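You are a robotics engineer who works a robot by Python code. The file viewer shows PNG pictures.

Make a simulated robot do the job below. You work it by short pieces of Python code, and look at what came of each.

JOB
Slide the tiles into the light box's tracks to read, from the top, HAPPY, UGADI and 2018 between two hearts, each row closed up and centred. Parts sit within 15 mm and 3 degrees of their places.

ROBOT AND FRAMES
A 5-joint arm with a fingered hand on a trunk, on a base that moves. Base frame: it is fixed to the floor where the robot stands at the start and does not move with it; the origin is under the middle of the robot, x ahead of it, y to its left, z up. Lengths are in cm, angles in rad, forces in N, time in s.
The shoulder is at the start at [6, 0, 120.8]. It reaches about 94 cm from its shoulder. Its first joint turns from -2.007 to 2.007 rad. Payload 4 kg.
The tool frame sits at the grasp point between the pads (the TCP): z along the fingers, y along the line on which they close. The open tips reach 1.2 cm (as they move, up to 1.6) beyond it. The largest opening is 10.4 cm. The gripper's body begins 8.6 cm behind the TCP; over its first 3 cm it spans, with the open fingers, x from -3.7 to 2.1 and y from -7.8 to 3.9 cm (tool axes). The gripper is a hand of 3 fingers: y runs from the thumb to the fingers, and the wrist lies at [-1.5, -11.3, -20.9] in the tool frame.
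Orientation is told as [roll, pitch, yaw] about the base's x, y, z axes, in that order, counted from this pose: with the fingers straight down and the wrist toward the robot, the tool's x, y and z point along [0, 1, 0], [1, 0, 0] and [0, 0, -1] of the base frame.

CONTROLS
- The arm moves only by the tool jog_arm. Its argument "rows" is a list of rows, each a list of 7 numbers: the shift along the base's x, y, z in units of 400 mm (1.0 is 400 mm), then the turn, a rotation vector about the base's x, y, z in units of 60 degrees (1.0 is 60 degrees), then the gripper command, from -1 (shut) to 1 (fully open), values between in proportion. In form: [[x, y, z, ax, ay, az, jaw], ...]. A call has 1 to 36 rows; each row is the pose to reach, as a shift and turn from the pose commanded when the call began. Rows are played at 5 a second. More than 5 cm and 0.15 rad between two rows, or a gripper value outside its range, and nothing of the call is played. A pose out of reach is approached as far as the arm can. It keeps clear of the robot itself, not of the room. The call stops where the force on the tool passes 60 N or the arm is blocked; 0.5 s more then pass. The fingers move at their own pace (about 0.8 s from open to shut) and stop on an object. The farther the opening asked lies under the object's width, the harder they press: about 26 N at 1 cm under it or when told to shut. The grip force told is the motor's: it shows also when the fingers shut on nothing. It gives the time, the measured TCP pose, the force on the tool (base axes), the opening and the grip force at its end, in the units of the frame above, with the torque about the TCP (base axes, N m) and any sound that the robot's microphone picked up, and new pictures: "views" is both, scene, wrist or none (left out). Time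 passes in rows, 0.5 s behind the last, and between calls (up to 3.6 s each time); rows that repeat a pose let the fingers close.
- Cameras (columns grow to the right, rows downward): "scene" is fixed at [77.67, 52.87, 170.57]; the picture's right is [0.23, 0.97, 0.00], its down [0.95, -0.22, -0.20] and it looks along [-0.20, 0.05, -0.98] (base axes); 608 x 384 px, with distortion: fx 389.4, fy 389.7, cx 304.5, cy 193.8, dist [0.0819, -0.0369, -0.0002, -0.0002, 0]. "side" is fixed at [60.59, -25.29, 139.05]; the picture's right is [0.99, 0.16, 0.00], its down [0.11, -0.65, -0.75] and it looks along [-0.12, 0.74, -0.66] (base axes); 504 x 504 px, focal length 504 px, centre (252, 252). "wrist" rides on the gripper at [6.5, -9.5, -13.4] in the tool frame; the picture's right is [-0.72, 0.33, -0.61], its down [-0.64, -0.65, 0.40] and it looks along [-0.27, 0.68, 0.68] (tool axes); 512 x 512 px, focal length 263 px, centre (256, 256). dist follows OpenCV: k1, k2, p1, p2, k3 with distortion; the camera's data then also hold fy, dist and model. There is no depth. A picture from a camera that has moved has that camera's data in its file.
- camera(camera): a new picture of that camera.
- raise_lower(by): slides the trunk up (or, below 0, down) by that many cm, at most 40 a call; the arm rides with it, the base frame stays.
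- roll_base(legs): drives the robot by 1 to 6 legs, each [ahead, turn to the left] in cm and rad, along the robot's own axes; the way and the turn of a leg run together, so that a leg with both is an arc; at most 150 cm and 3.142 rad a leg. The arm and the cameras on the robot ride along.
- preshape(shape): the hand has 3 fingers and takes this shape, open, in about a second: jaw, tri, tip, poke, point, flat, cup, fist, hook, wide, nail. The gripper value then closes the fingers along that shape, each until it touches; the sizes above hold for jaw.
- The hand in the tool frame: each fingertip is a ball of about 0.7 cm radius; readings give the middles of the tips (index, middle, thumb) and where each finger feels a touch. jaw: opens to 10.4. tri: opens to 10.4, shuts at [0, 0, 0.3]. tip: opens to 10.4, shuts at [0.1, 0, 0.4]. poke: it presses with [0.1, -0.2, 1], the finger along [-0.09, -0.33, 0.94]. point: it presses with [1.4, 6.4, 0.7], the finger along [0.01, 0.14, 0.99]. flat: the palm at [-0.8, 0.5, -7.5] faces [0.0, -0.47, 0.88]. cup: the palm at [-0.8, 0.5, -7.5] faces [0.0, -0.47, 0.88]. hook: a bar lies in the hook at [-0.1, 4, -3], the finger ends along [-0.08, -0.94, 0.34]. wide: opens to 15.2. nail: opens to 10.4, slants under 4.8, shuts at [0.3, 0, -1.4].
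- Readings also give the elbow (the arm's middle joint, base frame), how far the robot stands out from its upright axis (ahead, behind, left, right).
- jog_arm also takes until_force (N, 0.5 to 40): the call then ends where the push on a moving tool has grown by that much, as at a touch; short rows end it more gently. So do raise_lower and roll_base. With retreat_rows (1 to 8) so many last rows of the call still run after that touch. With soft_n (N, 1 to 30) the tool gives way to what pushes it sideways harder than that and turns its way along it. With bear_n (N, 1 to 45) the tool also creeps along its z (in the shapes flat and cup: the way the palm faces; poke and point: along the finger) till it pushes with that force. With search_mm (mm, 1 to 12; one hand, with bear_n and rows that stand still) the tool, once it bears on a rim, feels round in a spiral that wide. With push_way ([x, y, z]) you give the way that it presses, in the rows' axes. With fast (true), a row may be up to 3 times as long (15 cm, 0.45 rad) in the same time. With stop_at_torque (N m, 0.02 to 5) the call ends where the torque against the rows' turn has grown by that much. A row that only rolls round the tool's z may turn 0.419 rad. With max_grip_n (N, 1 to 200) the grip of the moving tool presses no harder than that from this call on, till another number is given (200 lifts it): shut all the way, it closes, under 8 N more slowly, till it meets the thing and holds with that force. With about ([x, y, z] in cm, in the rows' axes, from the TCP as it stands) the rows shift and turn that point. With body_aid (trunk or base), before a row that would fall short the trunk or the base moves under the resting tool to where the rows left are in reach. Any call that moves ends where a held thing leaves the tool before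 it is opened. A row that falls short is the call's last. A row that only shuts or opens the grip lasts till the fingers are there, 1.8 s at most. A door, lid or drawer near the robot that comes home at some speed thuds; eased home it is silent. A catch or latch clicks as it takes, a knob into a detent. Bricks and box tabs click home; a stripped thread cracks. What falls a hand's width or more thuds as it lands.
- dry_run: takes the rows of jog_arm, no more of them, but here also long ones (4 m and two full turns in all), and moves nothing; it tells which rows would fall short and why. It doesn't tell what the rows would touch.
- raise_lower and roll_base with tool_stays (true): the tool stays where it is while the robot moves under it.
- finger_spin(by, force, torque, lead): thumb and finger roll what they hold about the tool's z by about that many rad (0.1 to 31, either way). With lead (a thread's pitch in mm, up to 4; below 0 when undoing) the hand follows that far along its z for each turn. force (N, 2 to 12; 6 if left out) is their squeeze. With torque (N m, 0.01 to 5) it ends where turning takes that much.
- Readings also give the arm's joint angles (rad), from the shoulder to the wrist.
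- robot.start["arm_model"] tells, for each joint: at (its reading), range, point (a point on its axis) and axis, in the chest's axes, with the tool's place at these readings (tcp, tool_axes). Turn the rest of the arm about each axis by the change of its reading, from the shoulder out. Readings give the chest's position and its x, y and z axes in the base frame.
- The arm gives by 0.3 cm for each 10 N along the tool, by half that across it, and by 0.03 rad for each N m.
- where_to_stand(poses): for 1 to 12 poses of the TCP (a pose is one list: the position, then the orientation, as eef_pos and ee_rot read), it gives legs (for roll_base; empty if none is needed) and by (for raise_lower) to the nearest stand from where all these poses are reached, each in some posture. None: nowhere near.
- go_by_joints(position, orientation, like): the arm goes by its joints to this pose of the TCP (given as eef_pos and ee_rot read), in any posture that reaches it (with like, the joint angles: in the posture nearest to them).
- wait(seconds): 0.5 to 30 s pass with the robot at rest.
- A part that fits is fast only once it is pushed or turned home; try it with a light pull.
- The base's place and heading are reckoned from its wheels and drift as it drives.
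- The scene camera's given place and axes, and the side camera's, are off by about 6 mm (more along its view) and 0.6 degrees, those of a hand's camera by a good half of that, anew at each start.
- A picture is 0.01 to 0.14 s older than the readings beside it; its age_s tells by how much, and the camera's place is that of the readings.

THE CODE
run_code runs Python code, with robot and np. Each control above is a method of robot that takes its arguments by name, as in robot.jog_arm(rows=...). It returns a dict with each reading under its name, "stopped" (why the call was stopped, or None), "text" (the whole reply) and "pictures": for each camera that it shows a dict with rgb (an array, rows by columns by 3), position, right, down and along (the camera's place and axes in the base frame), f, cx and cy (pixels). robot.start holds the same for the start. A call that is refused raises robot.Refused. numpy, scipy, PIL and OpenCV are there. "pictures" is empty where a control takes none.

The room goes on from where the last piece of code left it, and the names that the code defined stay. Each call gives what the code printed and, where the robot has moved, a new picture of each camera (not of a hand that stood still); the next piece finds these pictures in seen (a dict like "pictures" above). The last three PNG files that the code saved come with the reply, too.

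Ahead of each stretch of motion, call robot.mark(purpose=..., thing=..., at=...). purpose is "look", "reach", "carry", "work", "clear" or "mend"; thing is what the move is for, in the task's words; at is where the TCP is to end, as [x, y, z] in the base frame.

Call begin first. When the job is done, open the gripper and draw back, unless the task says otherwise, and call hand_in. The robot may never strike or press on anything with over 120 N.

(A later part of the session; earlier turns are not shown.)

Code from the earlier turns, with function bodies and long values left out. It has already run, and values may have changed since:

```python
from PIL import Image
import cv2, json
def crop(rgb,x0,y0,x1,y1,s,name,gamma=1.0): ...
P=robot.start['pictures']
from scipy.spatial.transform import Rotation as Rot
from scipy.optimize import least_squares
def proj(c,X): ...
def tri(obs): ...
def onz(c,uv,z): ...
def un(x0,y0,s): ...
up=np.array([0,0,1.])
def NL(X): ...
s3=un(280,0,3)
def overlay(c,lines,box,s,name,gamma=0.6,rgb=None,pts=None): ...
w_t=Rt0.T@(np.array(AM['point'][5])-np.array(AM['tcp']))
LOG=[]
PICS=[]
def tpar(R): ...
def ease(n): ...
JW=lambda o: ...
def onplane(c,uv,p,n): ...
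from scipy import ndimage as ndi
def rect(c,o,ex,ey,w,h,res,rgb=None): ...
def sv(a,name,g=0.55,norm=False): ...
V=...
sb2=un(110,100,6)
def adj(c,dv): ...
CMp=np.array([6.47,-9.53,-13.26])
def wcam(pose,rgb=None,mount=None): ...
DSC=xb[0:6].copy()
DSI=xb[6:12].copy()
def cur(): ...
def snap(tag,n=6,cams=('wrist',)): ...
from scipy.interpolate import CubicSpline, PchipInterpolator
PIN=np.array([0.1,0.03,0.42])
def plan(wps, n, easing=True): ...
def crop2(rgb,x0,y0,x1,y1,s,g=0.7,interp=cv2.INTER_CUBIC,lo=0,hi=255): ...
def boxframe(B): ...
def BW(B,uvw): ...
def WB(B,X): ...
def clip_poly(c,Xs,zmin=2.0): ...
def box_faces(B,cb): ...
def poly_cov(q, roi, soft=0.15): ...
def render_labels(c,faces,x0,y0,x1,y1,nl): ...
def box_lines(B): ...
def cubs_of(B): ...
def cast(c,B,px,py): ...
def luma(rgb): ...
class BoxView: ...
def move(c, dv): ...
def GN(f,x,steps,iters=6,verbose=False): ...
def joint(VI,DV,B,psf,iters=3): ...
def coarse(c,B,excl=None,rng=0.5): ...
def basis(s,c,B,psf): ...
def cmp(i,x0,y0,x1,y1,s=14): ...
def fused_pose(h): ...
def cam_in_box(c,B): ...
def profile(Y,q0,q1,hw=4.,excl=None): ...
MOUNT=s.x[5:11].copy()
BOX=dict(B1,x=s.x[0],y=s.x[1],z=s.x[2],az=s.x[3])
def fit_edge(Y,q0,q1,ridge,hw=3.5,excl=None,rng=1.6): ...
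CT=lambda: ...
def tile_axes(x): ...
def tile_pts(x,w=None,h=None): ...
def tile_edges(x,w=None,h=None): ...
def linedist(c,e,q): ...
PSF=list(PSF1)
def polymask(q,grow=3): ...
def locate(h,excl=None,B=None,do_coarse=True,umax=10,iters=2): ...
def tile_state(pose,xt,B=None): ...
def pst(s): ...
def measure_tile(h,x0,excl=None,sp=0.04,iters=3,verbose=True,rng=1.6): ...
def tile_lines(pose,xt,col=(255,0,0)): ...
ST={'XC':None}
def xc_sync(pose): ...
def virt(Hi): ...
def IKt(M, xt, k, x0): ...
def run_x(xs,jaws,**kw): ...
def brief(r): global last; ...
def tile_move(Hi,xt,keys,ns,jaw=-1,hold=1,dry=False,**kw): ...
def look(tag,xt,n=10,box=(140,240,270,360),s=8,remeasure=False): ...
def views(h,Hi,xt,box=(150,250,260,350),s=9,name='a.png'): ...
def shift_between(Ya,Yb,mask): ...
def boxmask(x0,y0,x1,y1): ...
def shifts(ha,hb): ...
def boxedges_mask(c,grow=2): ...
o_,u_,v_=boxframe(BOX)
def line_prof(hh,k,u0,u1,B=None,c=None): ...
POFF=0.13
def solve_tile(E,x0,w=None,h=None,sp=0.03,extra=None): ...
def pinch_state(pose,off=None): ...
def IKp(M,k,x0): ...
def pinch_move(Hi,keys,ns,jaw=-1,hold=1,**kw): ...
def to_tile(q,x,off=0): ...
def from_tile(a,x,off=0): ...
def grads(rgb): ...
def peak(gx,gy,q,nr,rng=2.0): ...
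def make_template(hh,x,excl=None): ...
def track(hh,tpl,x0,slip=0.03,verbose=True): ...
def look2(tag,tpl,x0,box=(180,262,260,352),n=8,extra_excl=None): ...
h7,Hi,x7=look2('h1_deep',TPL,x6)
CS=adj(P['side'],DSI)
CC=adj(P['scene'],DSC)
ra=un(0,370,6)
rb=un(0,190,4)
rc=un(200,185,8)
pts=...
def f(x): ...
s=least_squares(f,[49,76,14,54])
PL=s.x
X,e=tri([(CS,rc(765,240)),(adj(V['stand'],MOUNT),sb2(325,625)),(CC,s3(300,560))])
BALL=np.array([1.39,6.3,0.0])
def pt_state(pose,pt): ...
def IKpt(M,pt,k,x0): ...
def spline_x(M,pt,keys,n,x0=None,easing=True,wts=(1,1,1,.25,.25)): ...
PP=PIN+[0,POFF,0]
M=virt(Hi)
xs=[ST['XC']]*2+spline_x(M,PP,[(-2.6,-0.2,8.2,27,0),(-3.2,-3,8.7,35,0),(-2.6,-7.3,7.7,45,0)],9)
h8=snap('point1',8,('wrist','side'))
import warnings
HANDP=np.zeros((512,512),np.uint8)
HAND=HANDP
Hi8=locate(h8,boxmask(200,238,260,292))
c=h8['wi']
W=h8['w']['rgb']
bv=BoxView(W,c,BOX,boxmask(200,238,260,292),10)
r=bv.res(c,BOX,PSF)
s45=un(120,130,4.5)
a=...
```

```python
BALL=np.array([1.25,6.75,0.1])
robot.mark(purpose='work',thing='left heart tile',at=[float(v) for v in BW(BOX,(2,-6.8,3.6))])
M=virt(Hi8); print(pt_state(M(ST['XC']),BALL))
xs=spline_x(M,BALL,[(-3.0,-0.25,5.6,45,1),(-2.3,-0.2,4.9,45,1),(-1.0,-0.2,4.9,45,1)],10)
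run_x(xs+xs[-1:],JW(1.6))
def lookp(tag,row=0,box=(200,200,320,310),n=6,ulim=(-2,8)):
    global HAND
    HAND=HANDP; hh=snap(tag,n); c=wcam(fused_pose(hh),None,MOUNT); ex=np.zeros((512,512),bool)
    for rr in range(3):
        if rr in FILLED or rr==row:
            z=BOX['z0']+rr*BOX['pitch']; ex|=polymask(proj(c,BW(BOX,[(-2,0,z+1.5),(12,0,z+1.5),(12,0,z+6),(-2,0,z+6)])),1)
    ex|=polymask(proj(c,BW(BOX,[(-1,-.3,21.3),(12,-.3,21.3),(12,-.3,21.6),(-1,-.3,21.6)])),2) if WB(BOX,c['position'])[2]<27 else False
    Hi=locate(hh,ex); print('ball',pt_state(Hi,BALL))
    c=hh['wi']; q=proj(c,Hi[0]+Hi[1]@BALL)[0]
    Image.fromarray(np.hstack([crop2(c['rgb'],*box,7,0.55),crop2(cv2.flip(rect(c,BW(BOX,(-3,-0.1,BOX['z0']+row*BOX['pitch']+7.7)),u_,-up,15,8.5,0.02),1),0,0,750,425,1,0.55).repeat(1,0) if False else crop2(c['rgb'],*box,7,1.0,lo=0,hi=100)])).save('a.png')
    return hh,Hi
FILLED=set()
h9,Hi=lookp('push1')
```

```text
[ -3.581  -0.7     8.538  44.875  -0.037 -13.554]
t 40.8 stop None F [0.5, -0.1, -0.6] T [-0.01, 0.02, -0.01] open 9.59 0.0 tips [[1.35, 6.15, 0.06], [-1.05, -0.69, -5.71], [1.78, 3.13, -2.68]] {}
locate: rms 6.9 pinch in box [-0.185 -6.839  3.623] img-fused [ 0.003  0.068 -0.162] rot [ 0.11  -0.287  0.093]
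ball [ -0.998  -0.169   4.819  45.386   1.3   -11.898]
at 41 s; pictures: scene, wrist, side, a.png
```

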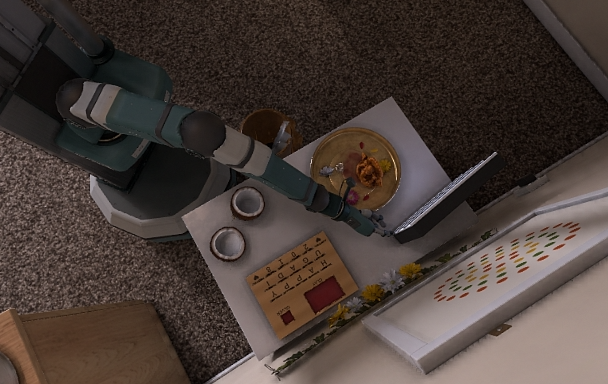

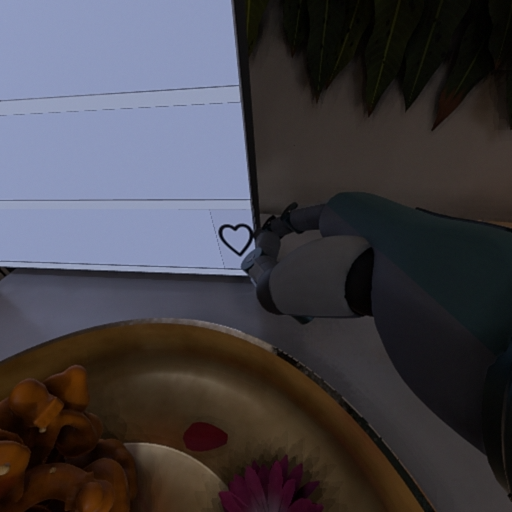

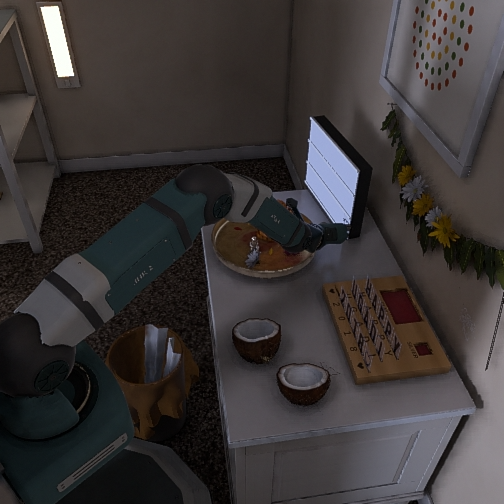

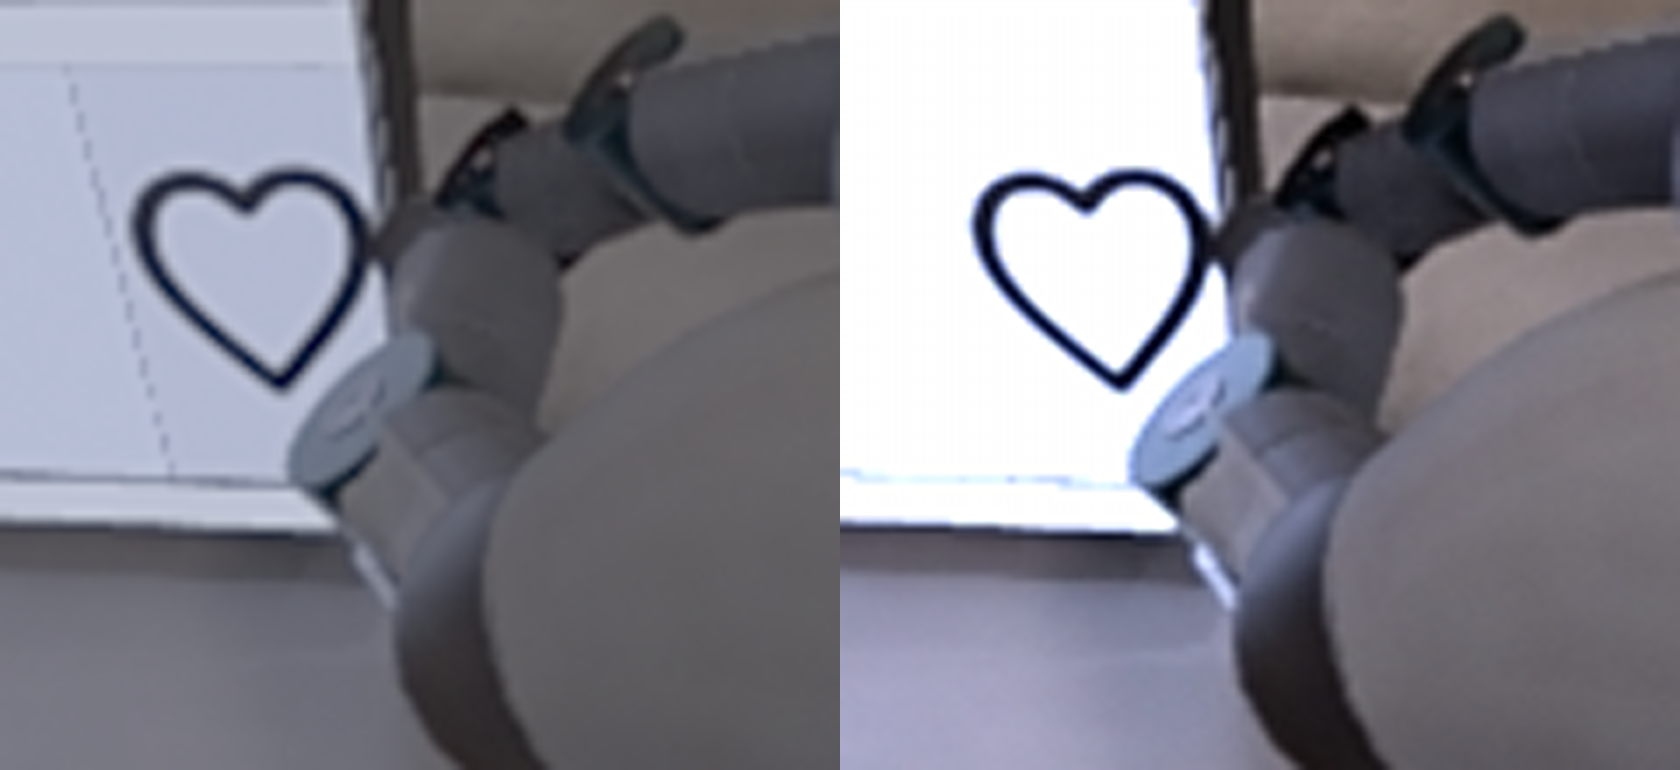

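```python
def track_img(hh,row,u0=-2,u1=14,res=0.02):
    z=BOX['z0']+row*BOX['pitch']; o,u,v=boxframe(BOX)
    return rect(hh['wi'],BW(BOX,(u1,-0.1,z+7.7)),-u,-up,u1-u0,8.4,res)
def edges_in(hh,row,u0=0.3,u1=14,w0=1.2,w1=6.2,th=4):
    res=0.02; z=BOX['z0']+row*BOX['pitch']; o,u,v=boxframe(BOX)
    a=luma(rect(hh['wi'],BW(BOX,(u0,-0.1,z+w0)),u,up,u1-u0,w1-w0,res)); pr=np.where(a>100,a,np.nan); n=np.isfinite(pr).mean(0); pr=np.nanmean(np.where(np.abs(a-np.nanpercentile(a,85))<60,a,np.nan),0)
    from scipy.signal import find_peaks
    d=ndi.median_filter(np.nan_to_num(pr,nan=0),31)-np.nan_to_num(pr,nan=0); i,_=find_peaks(d,height=th,width=(1,12))
    return [(round(u0+(k+.5)*res,2),round(float(d[k]),1)) for k in i if n[k]>0.6]
print(edges_in(h9,0)); 
sv(track_img(h9,0),'a.png')
for t in last['fingertips']: print(WB(BOX,Hi[0]+Hi[1]@np.array(t)), proj(h9['wi'],Hi[0]+Hi[1]@np.array(t)))
print(last['text'])
hs=snap('push1s',6,('side','scene')); crop(hs['cams']['side']['rgb'],310,205,380,265,14,'b.png',0.55); crop(hs['cams']['scene']['rgb'],350,200,420,260,14,'c.png',0.55)
```

```text
[(np.float64(2.61), 4.4), (np.float64(3.21), 8.0)]
[-0.833 -0.749  4.904] [[262.761 237.163]]
[-5.08  -8.687  7.093] [[328.58  299.533]]
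[-1.813 -4.093  7.066] [[270.452 241.581]]
time: 40.8
eef_pos: [63.98, 79.83, 54.74]
ee_rot: [0.791, -0.016, 0.251]
force: [0.5, -0.1, -0.6]
torque: [-0.01, 0.02, -0.01]
opening: 9.59
finger_force: 0.0
shape: point
fingertips: [[1.35, 6.15, 0.06], [-1.05, -0.69, -5.71], [1.78, 3.13, -2.68]]
joint angles: [-0.052, 1.187, 0.0, 1.237, 0.0, -0.271, 1.021]
elbow: [42.7, 39.46, 92.5]
joints allow a turn about the tool's z of: [0.0, 0.0]
trunk travel left (down, up): [-34.1, 64.9]
robot x, y, heading: [21.04, 7.34, 0.948]
stands out: [90.6, 28.6, 32.6, 32.6]
chest position: [21.35, 7.01, 83.18]
chest axes: [[0.5847, 0.8112, -0.0001], [-0.8112, 0.5847, -0.0001], [0.0, 0.0002, 1.0]]
at 41 s; pictures: a.png, b.png, c.png
```

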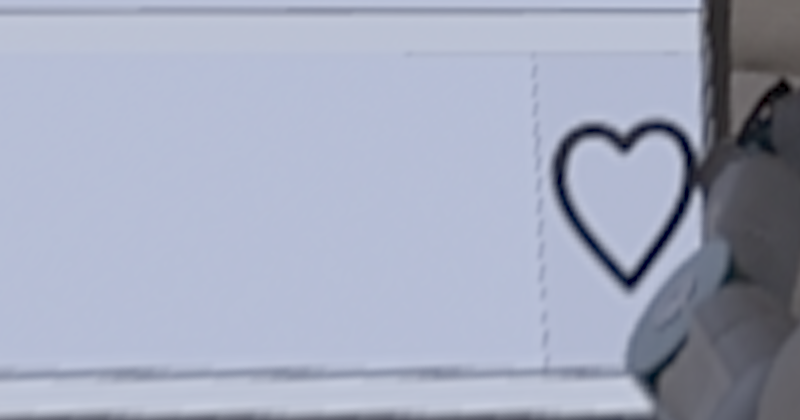

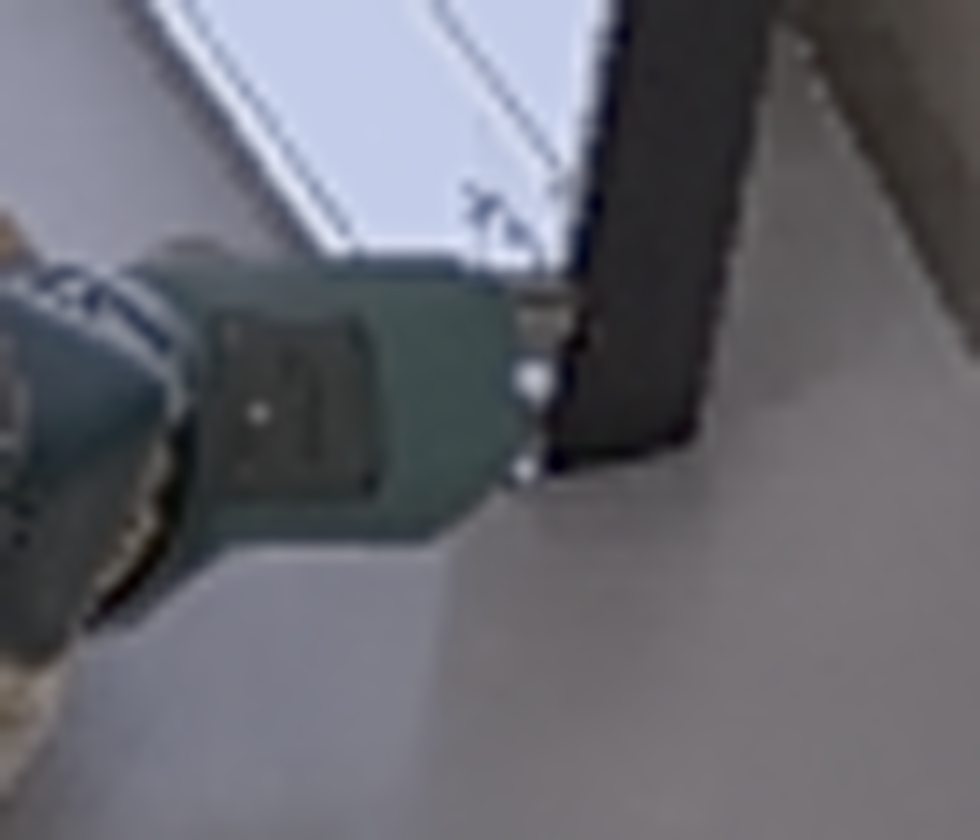

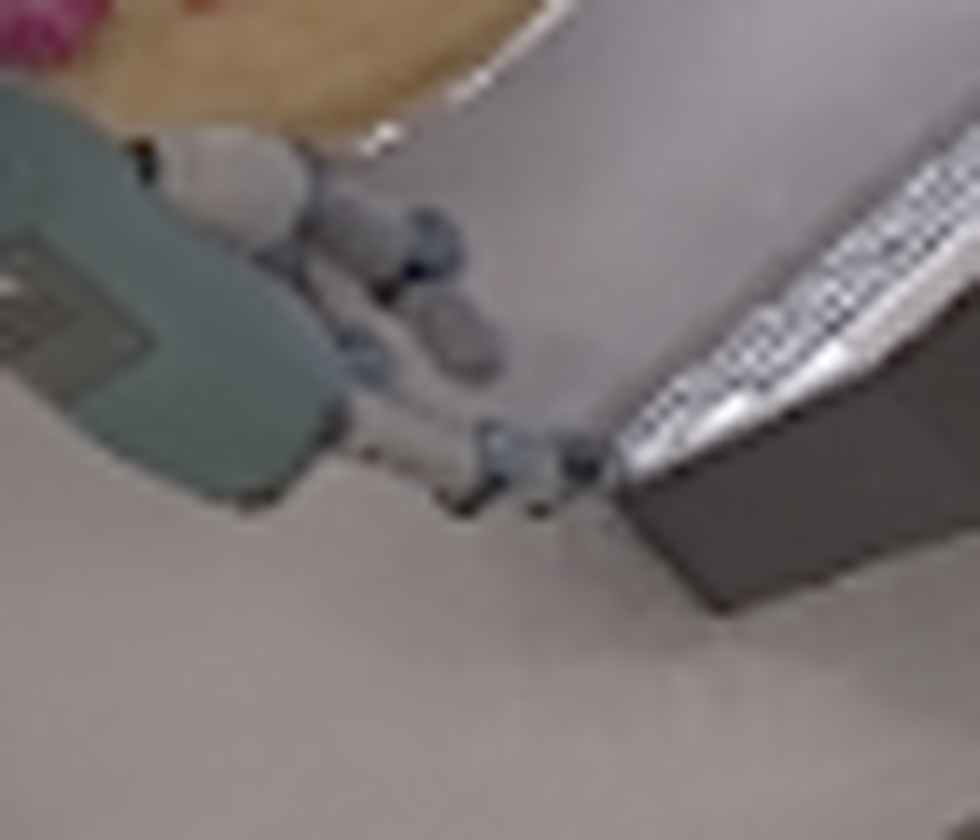

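```python
BALL=np.array([1.24,6.33,0.43]); M=virt(Hi); print(pt_state(M(ST['XC']),BALL))
xs=spline_x(M,BALL,[(-0.45,-0.72,4.3,45,1),(0.6,-0.73,4.1,45,1)],5)
run_x(xs+xs[-1:]*2,JW(1.6))
h10,Hi=lookp('push2'); print(edges_in(h10,0)); sv(track_img(h10,0),'b.png')
```

```text
[ -0.689  -0.527   4.57   45.386   1.3   -11.898]
t 42.5 stop None F [1.0, -1.8, -0.5] T [0.02, 0.03, -0.11] open 0.0 0.1 tips [[1.29, 6.29, 0.11], [-1.05, -0.69, -5.71], [1.78, 3.13, -2.68]] {'mean force': [0.88, -1.44, -0.19], 'touch': [[1.8, 6.83, 0.46], None, None]}
locate: rms 7.1 pinch in box [-0.219 -6.979  3.337] img-fused [-1.16   0.128 -0.105] rot [-0.039 -0.331  0.272]
ball [ -0.608  -0.65    4.218  44.655   0.789 -10.926]
[(np.float64(2.65), 4.9), (np.float64(3.23), 17.4)]
at 43 s; pictures: scene, wrist, side, a.png, b.png
```

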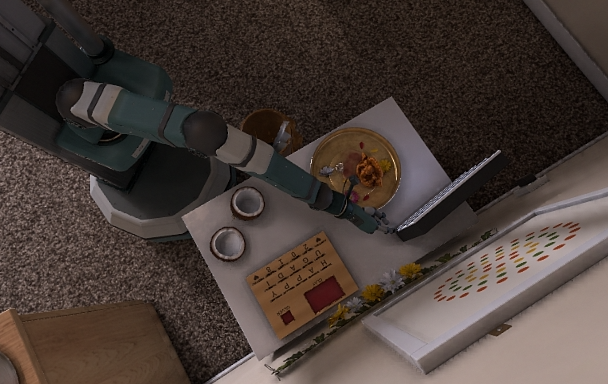

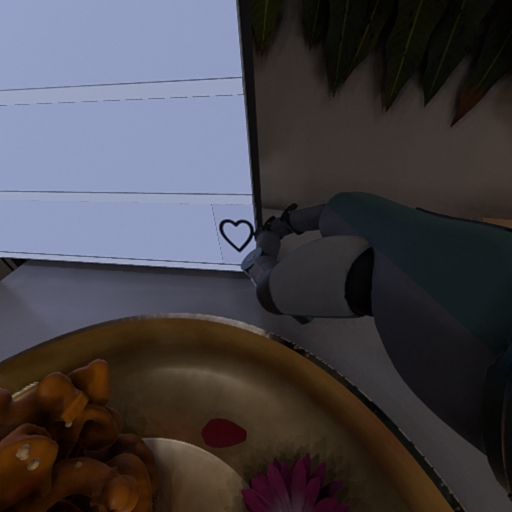

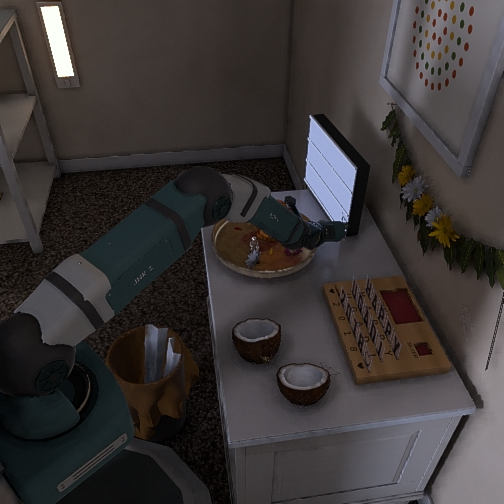

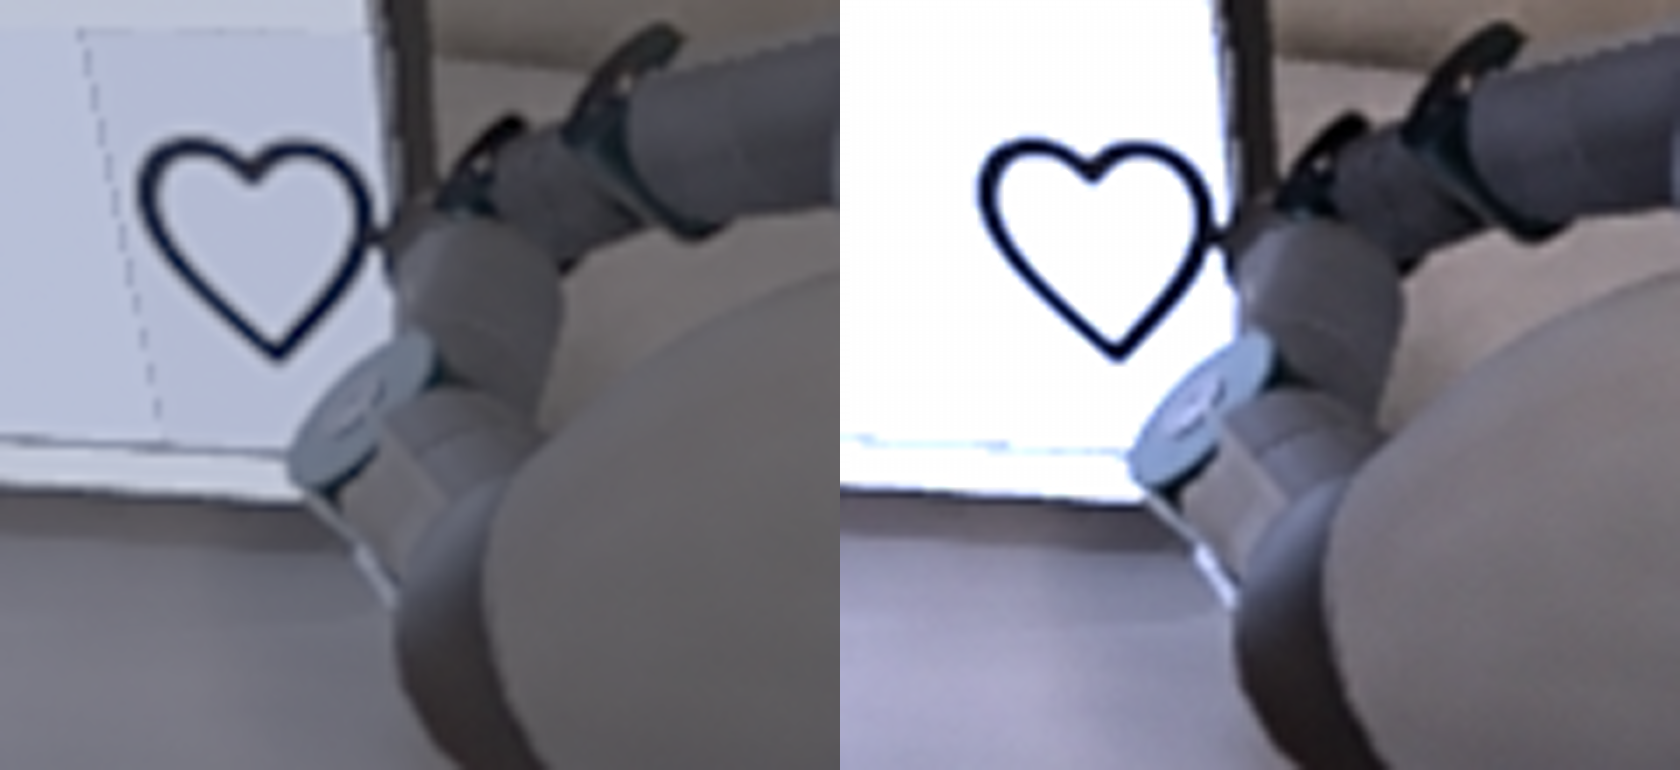

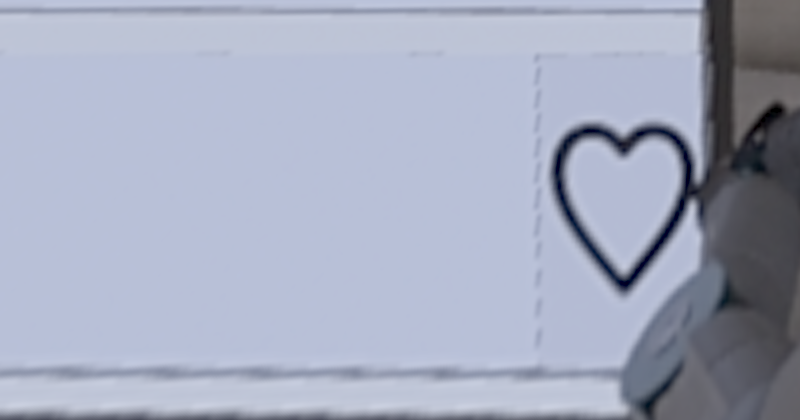

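```python
BOX0=dict(BOX)
def update_box(hh,gain=1.0,bias=(0.02,0.03),bias_az=0.0):
    global o_,u_,v_
    pi_,Ri=hh['img']; pf,Rf=fused_pose(hh); rel_p=WB(BOX,pi_); o,u,v=boxframe(BOX); Mb=np.stack([u,v,up]); relR=Mb@Ri; cp,cR=cam_in_box(hh['wi'],BOX)
    daz=Rot.from_matrix(Rf@Ri.T).as_rotvec()[2]+bias_az; BOX['az']+=gain*daz
    o,u,v=boxframe(BOX); Mb=np.stack([u,v,up]); R2=Mb.T@relR; g=BW(BOX,rel_p)+R2@PIN; dlt=(pf+Rf@PIN+bias[0]*u+bias[1]*v-g)*gain
    BOX['x']+=dlt[0]; BOX['y']+=dlt[1]; o_,u_,v_=boxframe(BOX)
    hh['img']=(BW(BOX,rel_p),R2); hh['wi']=wcam(hh['img'],hh['w']['rgb'],MOUNT)
    print('box now: shift',WB(BOX0,o_)[:2],'az',round(np.degrees(BOX['az']),2)); return hh['img']
Hi=update_box(h10,bias_az=np.radians(0.1)); print(pt_state(Hi,BALL))
tp_=np.array(last['touch'][0]); print('touch in box (raw)',WB(BOX,Hi[0]+Hi[1]@tp_),'centre raw',WB(BOX,Hi[0]+Hi[1]@np.array(last['fingertips'][0])))
c=h10['wi']; L_=[(BW(BOX,[(0,0,1),(0,0,7)]),(255,0,0)),(BW(BOX,[(-0.19,-.1,1),(-.19,-.1,7)]),(0,255,0))]
overlay(c,L_,(240,210,300,270),14,'a.png',0.45,pts=[Hi[0]+Hi[1]@tp_,Hi[0]+Hi[1]@BALL,Hi[0]+Hi[1]@np.array(last['fingertips'][0]),Hi[0]+Hi[1]@np.array(last['fingertips'][2])])
Image.fromarray(crop2(c['rgb'],240,210,300,270,14,0.6,lo=0,hi=110)).save('b.png')
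Image.fromarray(np.hstack([crop2(PICS[1]['cams']['wrist']['rgb'],245,215,315,285,10,0.6,lo=0,hi=110),crop2(PICS[0]['cams']['wrist']['rgb'],245,215,315,285,10,0.6,lo=0,hi=130)])).save('c.png')
```

```text
box now: shift [ 1.159 -0.097] az 26.13
[ -0.608  -0.65    4.218  44.655   0.789 -10.926]
touch in box (raw) [-0.29  -0.084  4.597] centre raw [-0.785 -0.728  4.48 ]
at 43 s; pictures: a.png, b.png, c.png
```

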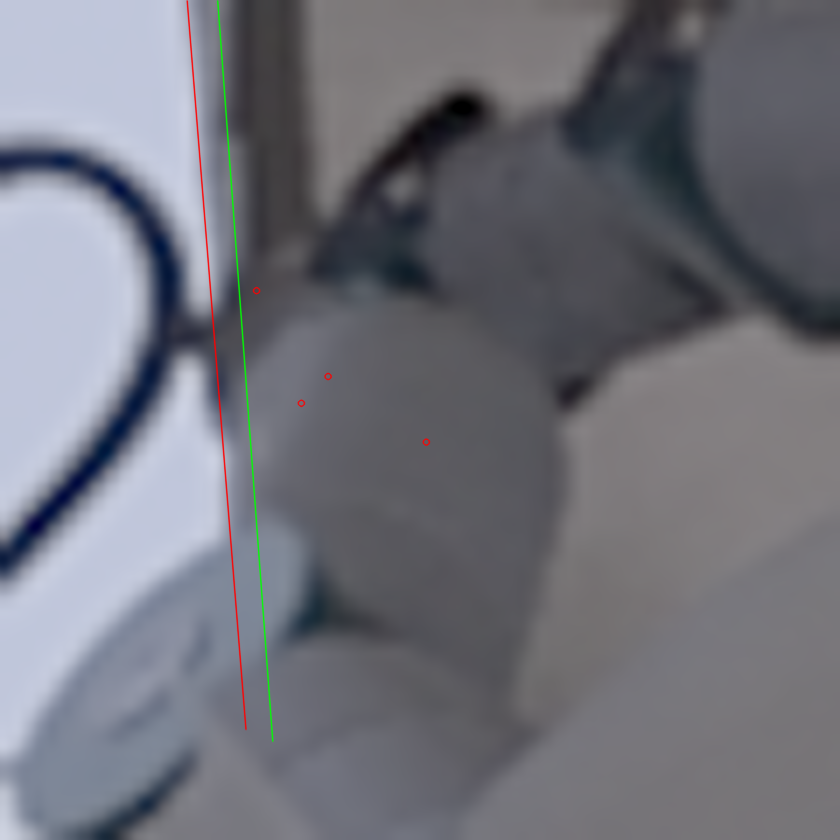

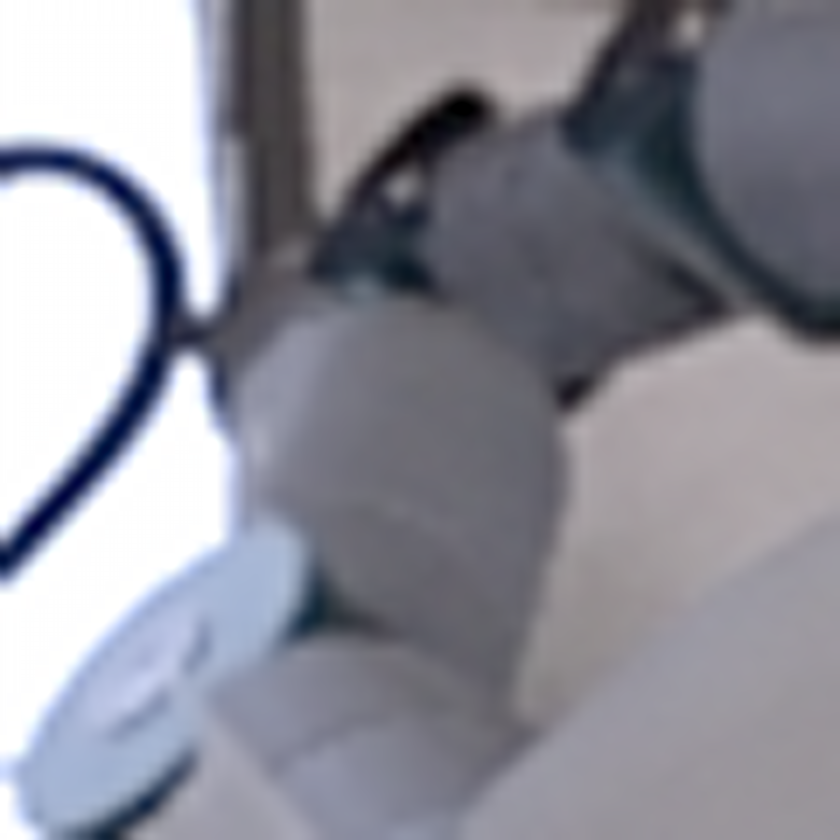

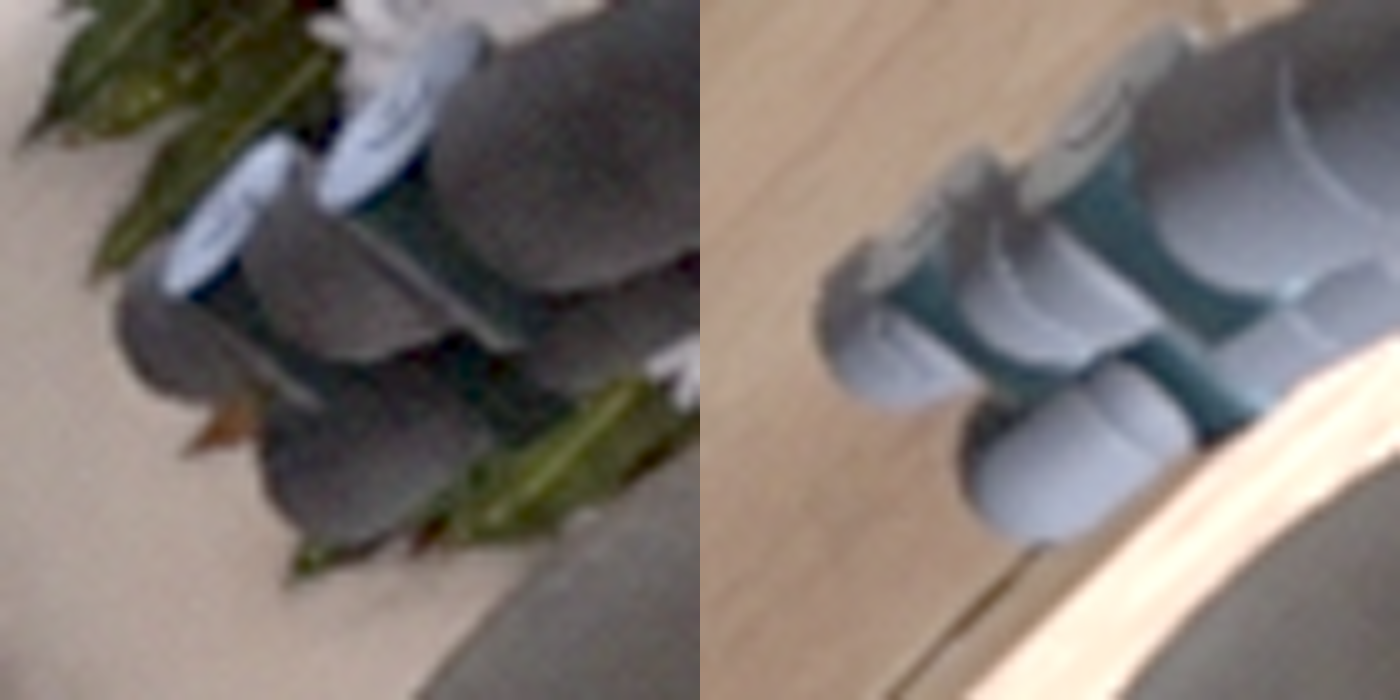

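```python
r=robot.wait(seconds=1.5); brief(r)
def Fb(r):
    F=np.array(r.get('mean force',r['force'])); return np.array([F@u_,F@v_,F[2]])
print(Fb(r))
for rr in LOG:
    if 'mean force' in rr: print(rr['time'],Fb(rr),rr['torque'])
# rectified close look at the tile's right edge in the last views
Image.fromarray(np.hstack([crop2(hh['w']['rgb'],x0,y0,x0+24,y0+60,16,0.7,cv2.INTER_NEAREST) for hh,x0,y0 in ((h9,240,195),(h10,242,188),(h8,222,232))])).save('a.png')
```

```text
t 44.0 stop None F [1.0, -1.0, -0.3] T [0.0, 0.03, -0.1] open 0.0 0.1 tips [[1.39, 6.28, 0.02], [-1.05, -0.69, -5.71], [1.78, 3.13, -2.68]] {'mean force': [0.79, -1.5, 0.08], 'touch': [[1.74, 6.79, 0.56], None, None]}
[-1.695  0.049  0.08 ]
19.8 [-0.113 -0.111  0.2  ] [0.0, -0.04, -0.02]
24.9 [-0.128 -0.308 -0.66 ] [-0.01, 0.02, -0.01]
32.2 [-1.47   0.136  3.06 ] [0.02, -0.02, 0.01]
33.7 [-0.304  0.074  0.58 ] [0.02, -0.01, -0.01]
42.5 [-1.68   0.156 -0.19 ] [0.02, 0.03, -0.11]
44.0 [-1.695  0.049  0.08 ] [0.0, 0.03, -0.1]
at 44 s; pictures: scene, wrist, side, a.png
```

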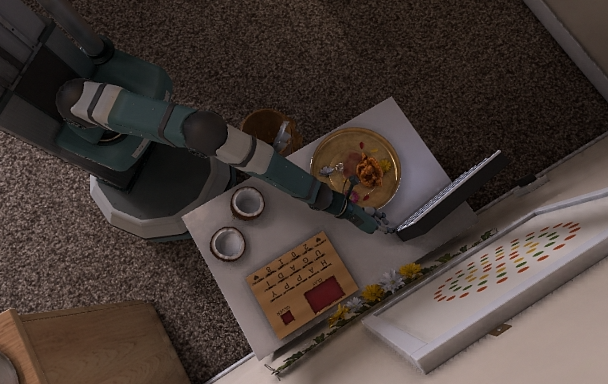

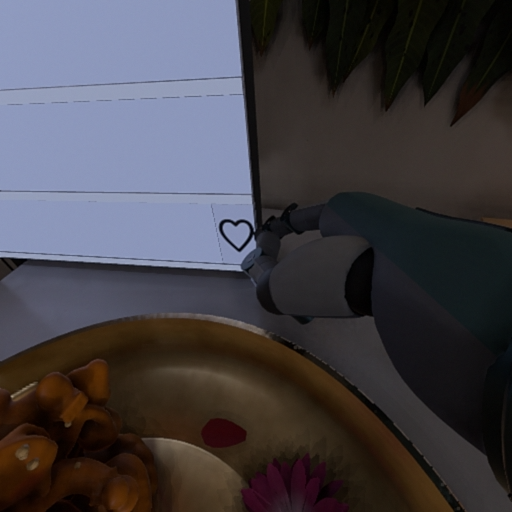

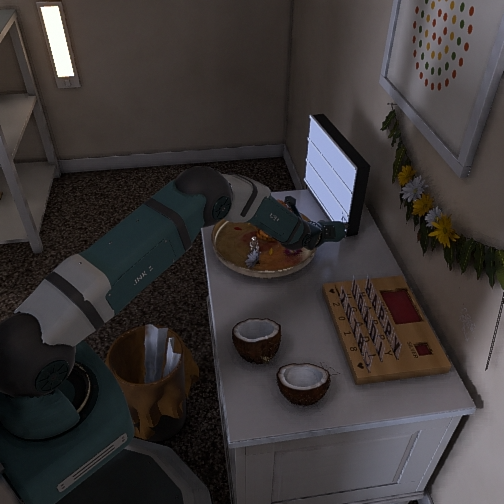

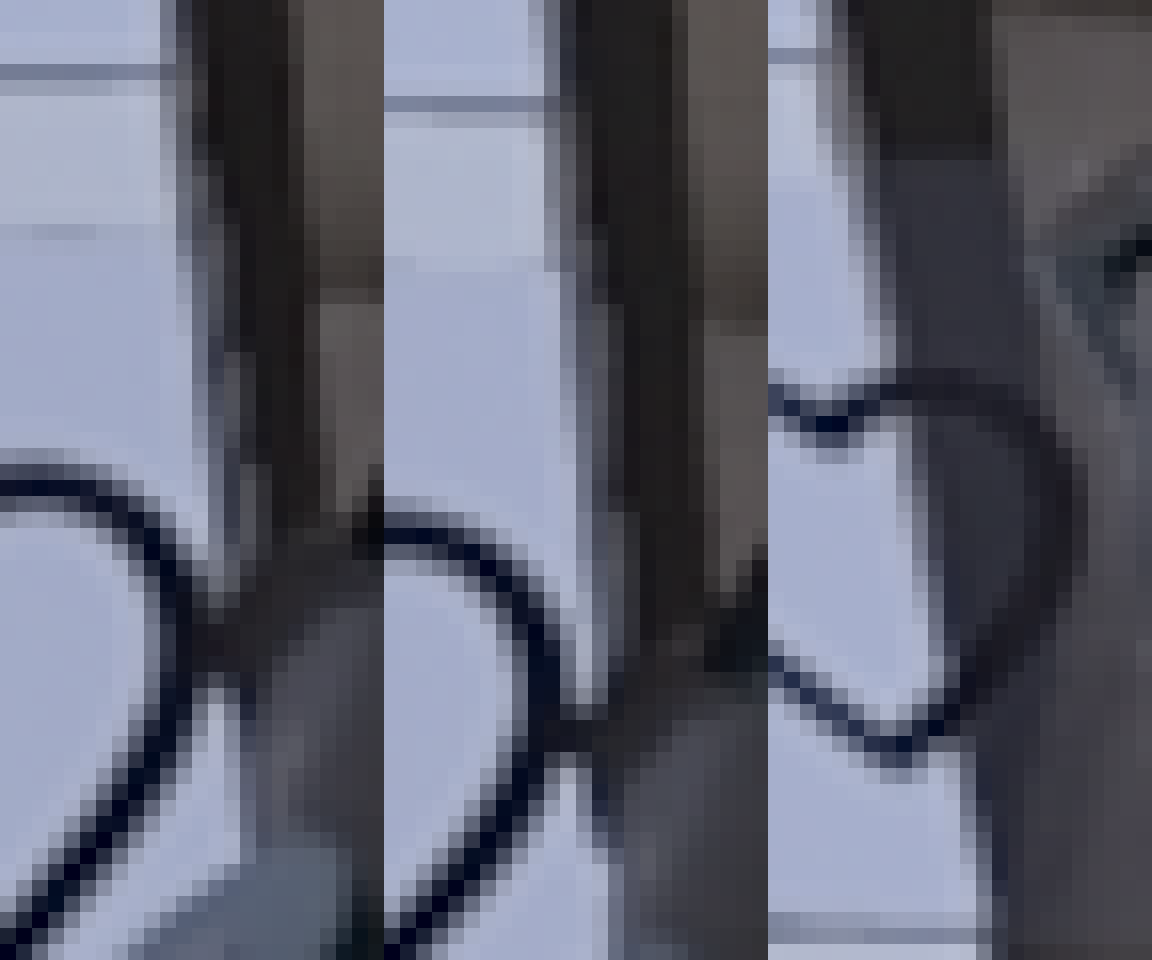

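```python
robot.mark(purpose='mend',thing='left heart tile',at=[float(v) for v in BW(BOX,(1.5,-7,3.3))])
M=virt(Hi)
xs=spline_x(M,BALL,[(-1.1,-0.68,4.4,45,1),(-0.9,-1.3,4.2,45,1),(0.5,-1.3,4.0,45,1),(0.8,-0.95,4.0,45,1)],9)
run_x(xs+xs[-1:]*2,-1); print(Fb(last))
h11,Hi=lookp('push3'); print(edges_in(h11,0)); sv(track_img(h11,0),'b.png')
```

```text
t 46.3 stop None F [0.2, 0.1, -0.3] T [-0.03, 0.01, 0.01] open 0.0 0.0 tips [[1.44, 6.1, 0.05], [-1.05, -0.69, -5.71], [1.78, 3.13, -2.68]] {'mean force': [0.42, 0.19, 0.11]}
[-0.014  0.461  0.11 ]
locate: rms 7.4 pinch in box [ 1.165 -7.297  3.041] img-fused [-0.016  0.134 -0.048] rot [-0.151 -0.182  0.355]
ball [ 0.904 -0.962  3.932 45.011  0.84  -9.723]
[(np.float64(1.79), 7.8), (np.float64(2.63), 4.7), (np.float64(3.21), 13.3)]
at 46 s; pictures: scene, wrist, side, a.png, b.png
```

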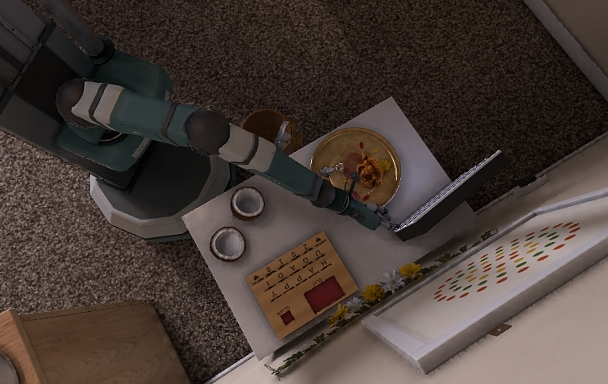

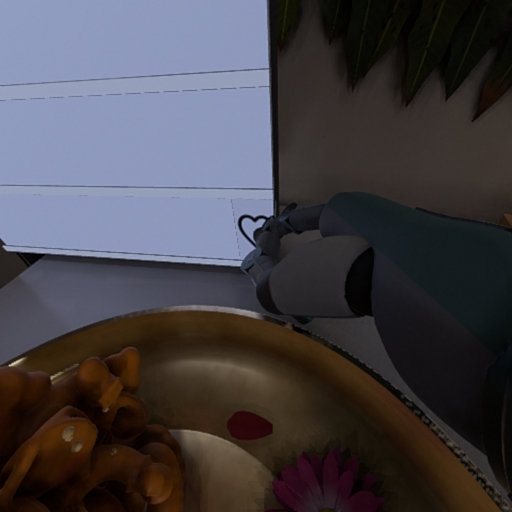

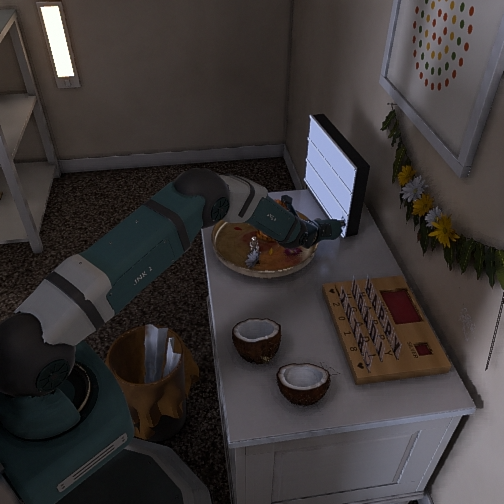

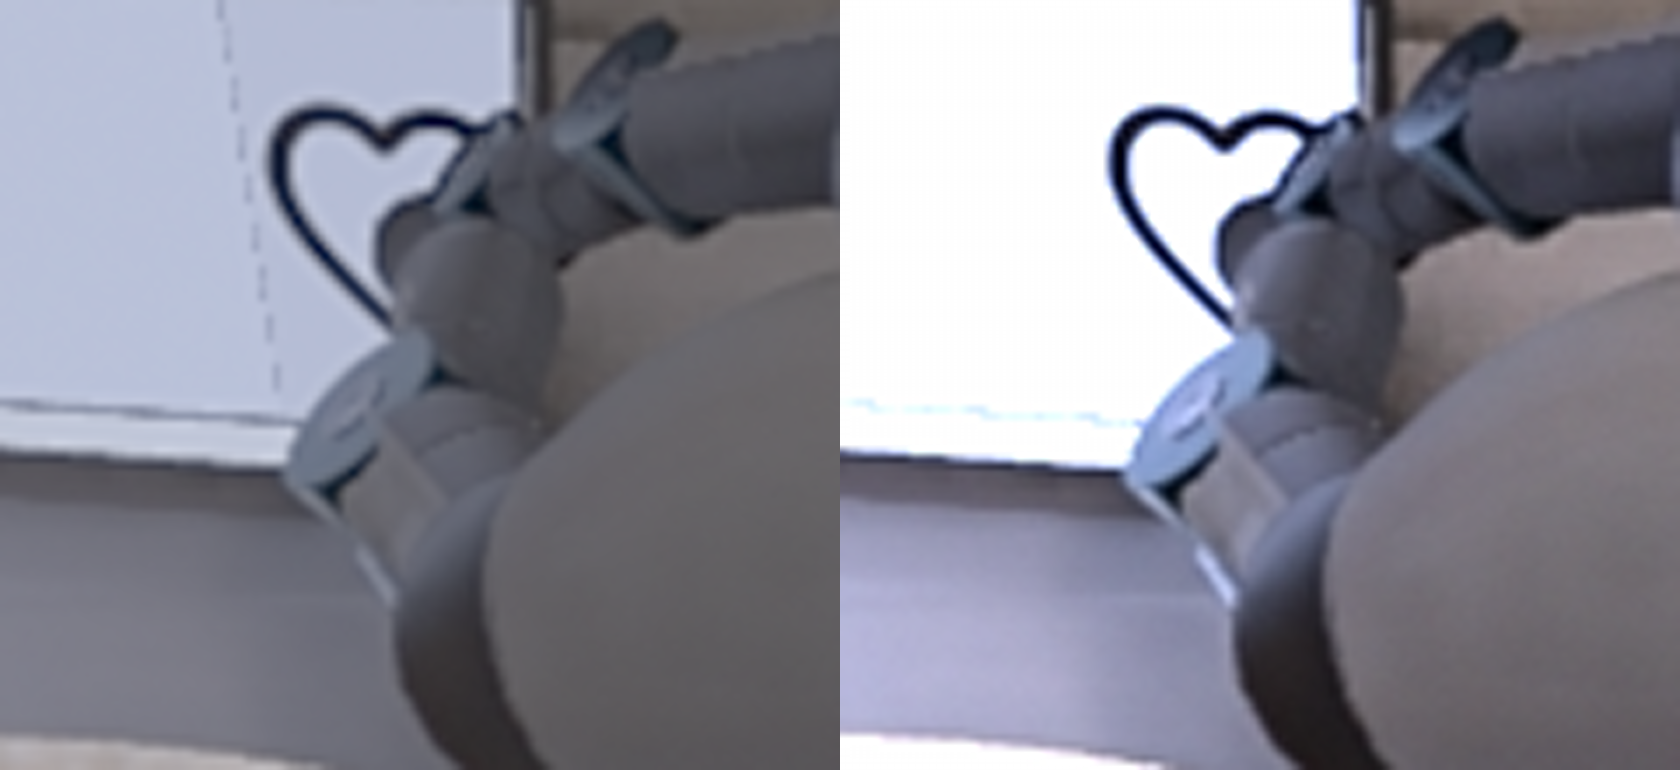

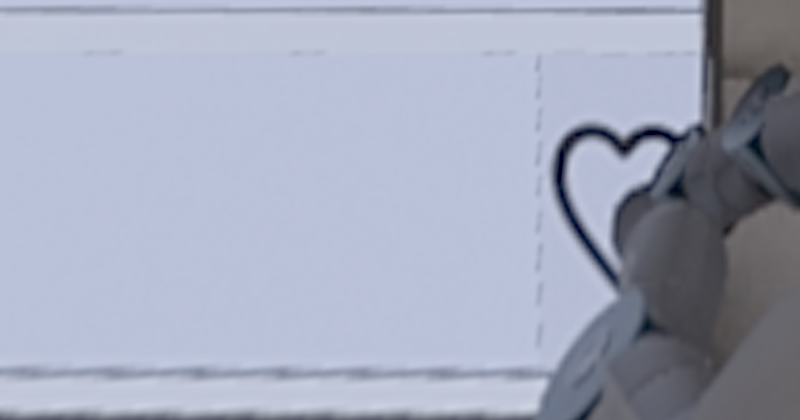

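```python
M=virt(Hi)
xs=spline_x(M,BALL,[(1.0,-0.76,3.95,45,1)],2)+spline_x(M,BALL,[(1.8,-0.72,3.95,45,1)],3,x0=spline_x(M,BALL,[(1.0,-0.76,3.95,45,1)],2)[-1])
run_x(xs+xs[-1:]*2,-1); print(Fb(last))
h12,Hi=lookp('push4'); print(edges_in(h12,0)); sv(track_img(h12,0),'b.png')
```

```text
t 47.8 stop None F [-0.1, -0.9, -0.3] T [-0.01, -0.01, -0.01] open 9.58 0.0 tips [[1.34, 6.23, 0.03], [-1.05, -0.69, -5.71], [1.78, 3.13, -2.68]] {'mean force': [-0.41, 0.17, 0.01]}
[ 0.333 -0.293  0.01 ]
locate: rms 6.6 pinch in box [ 1.987 -7.153  3.034] img-fused [ 0.027 -0.055 -0.137] rot [-0.003 -0.428 -0.002]
ball [ 1.759 -0.828  3.999 44.872  1.531 -9.461]
[(np.float64(3.17), 12.4)]
at 48 s; pictures: scene, wrist, side, a.png, b.png
```

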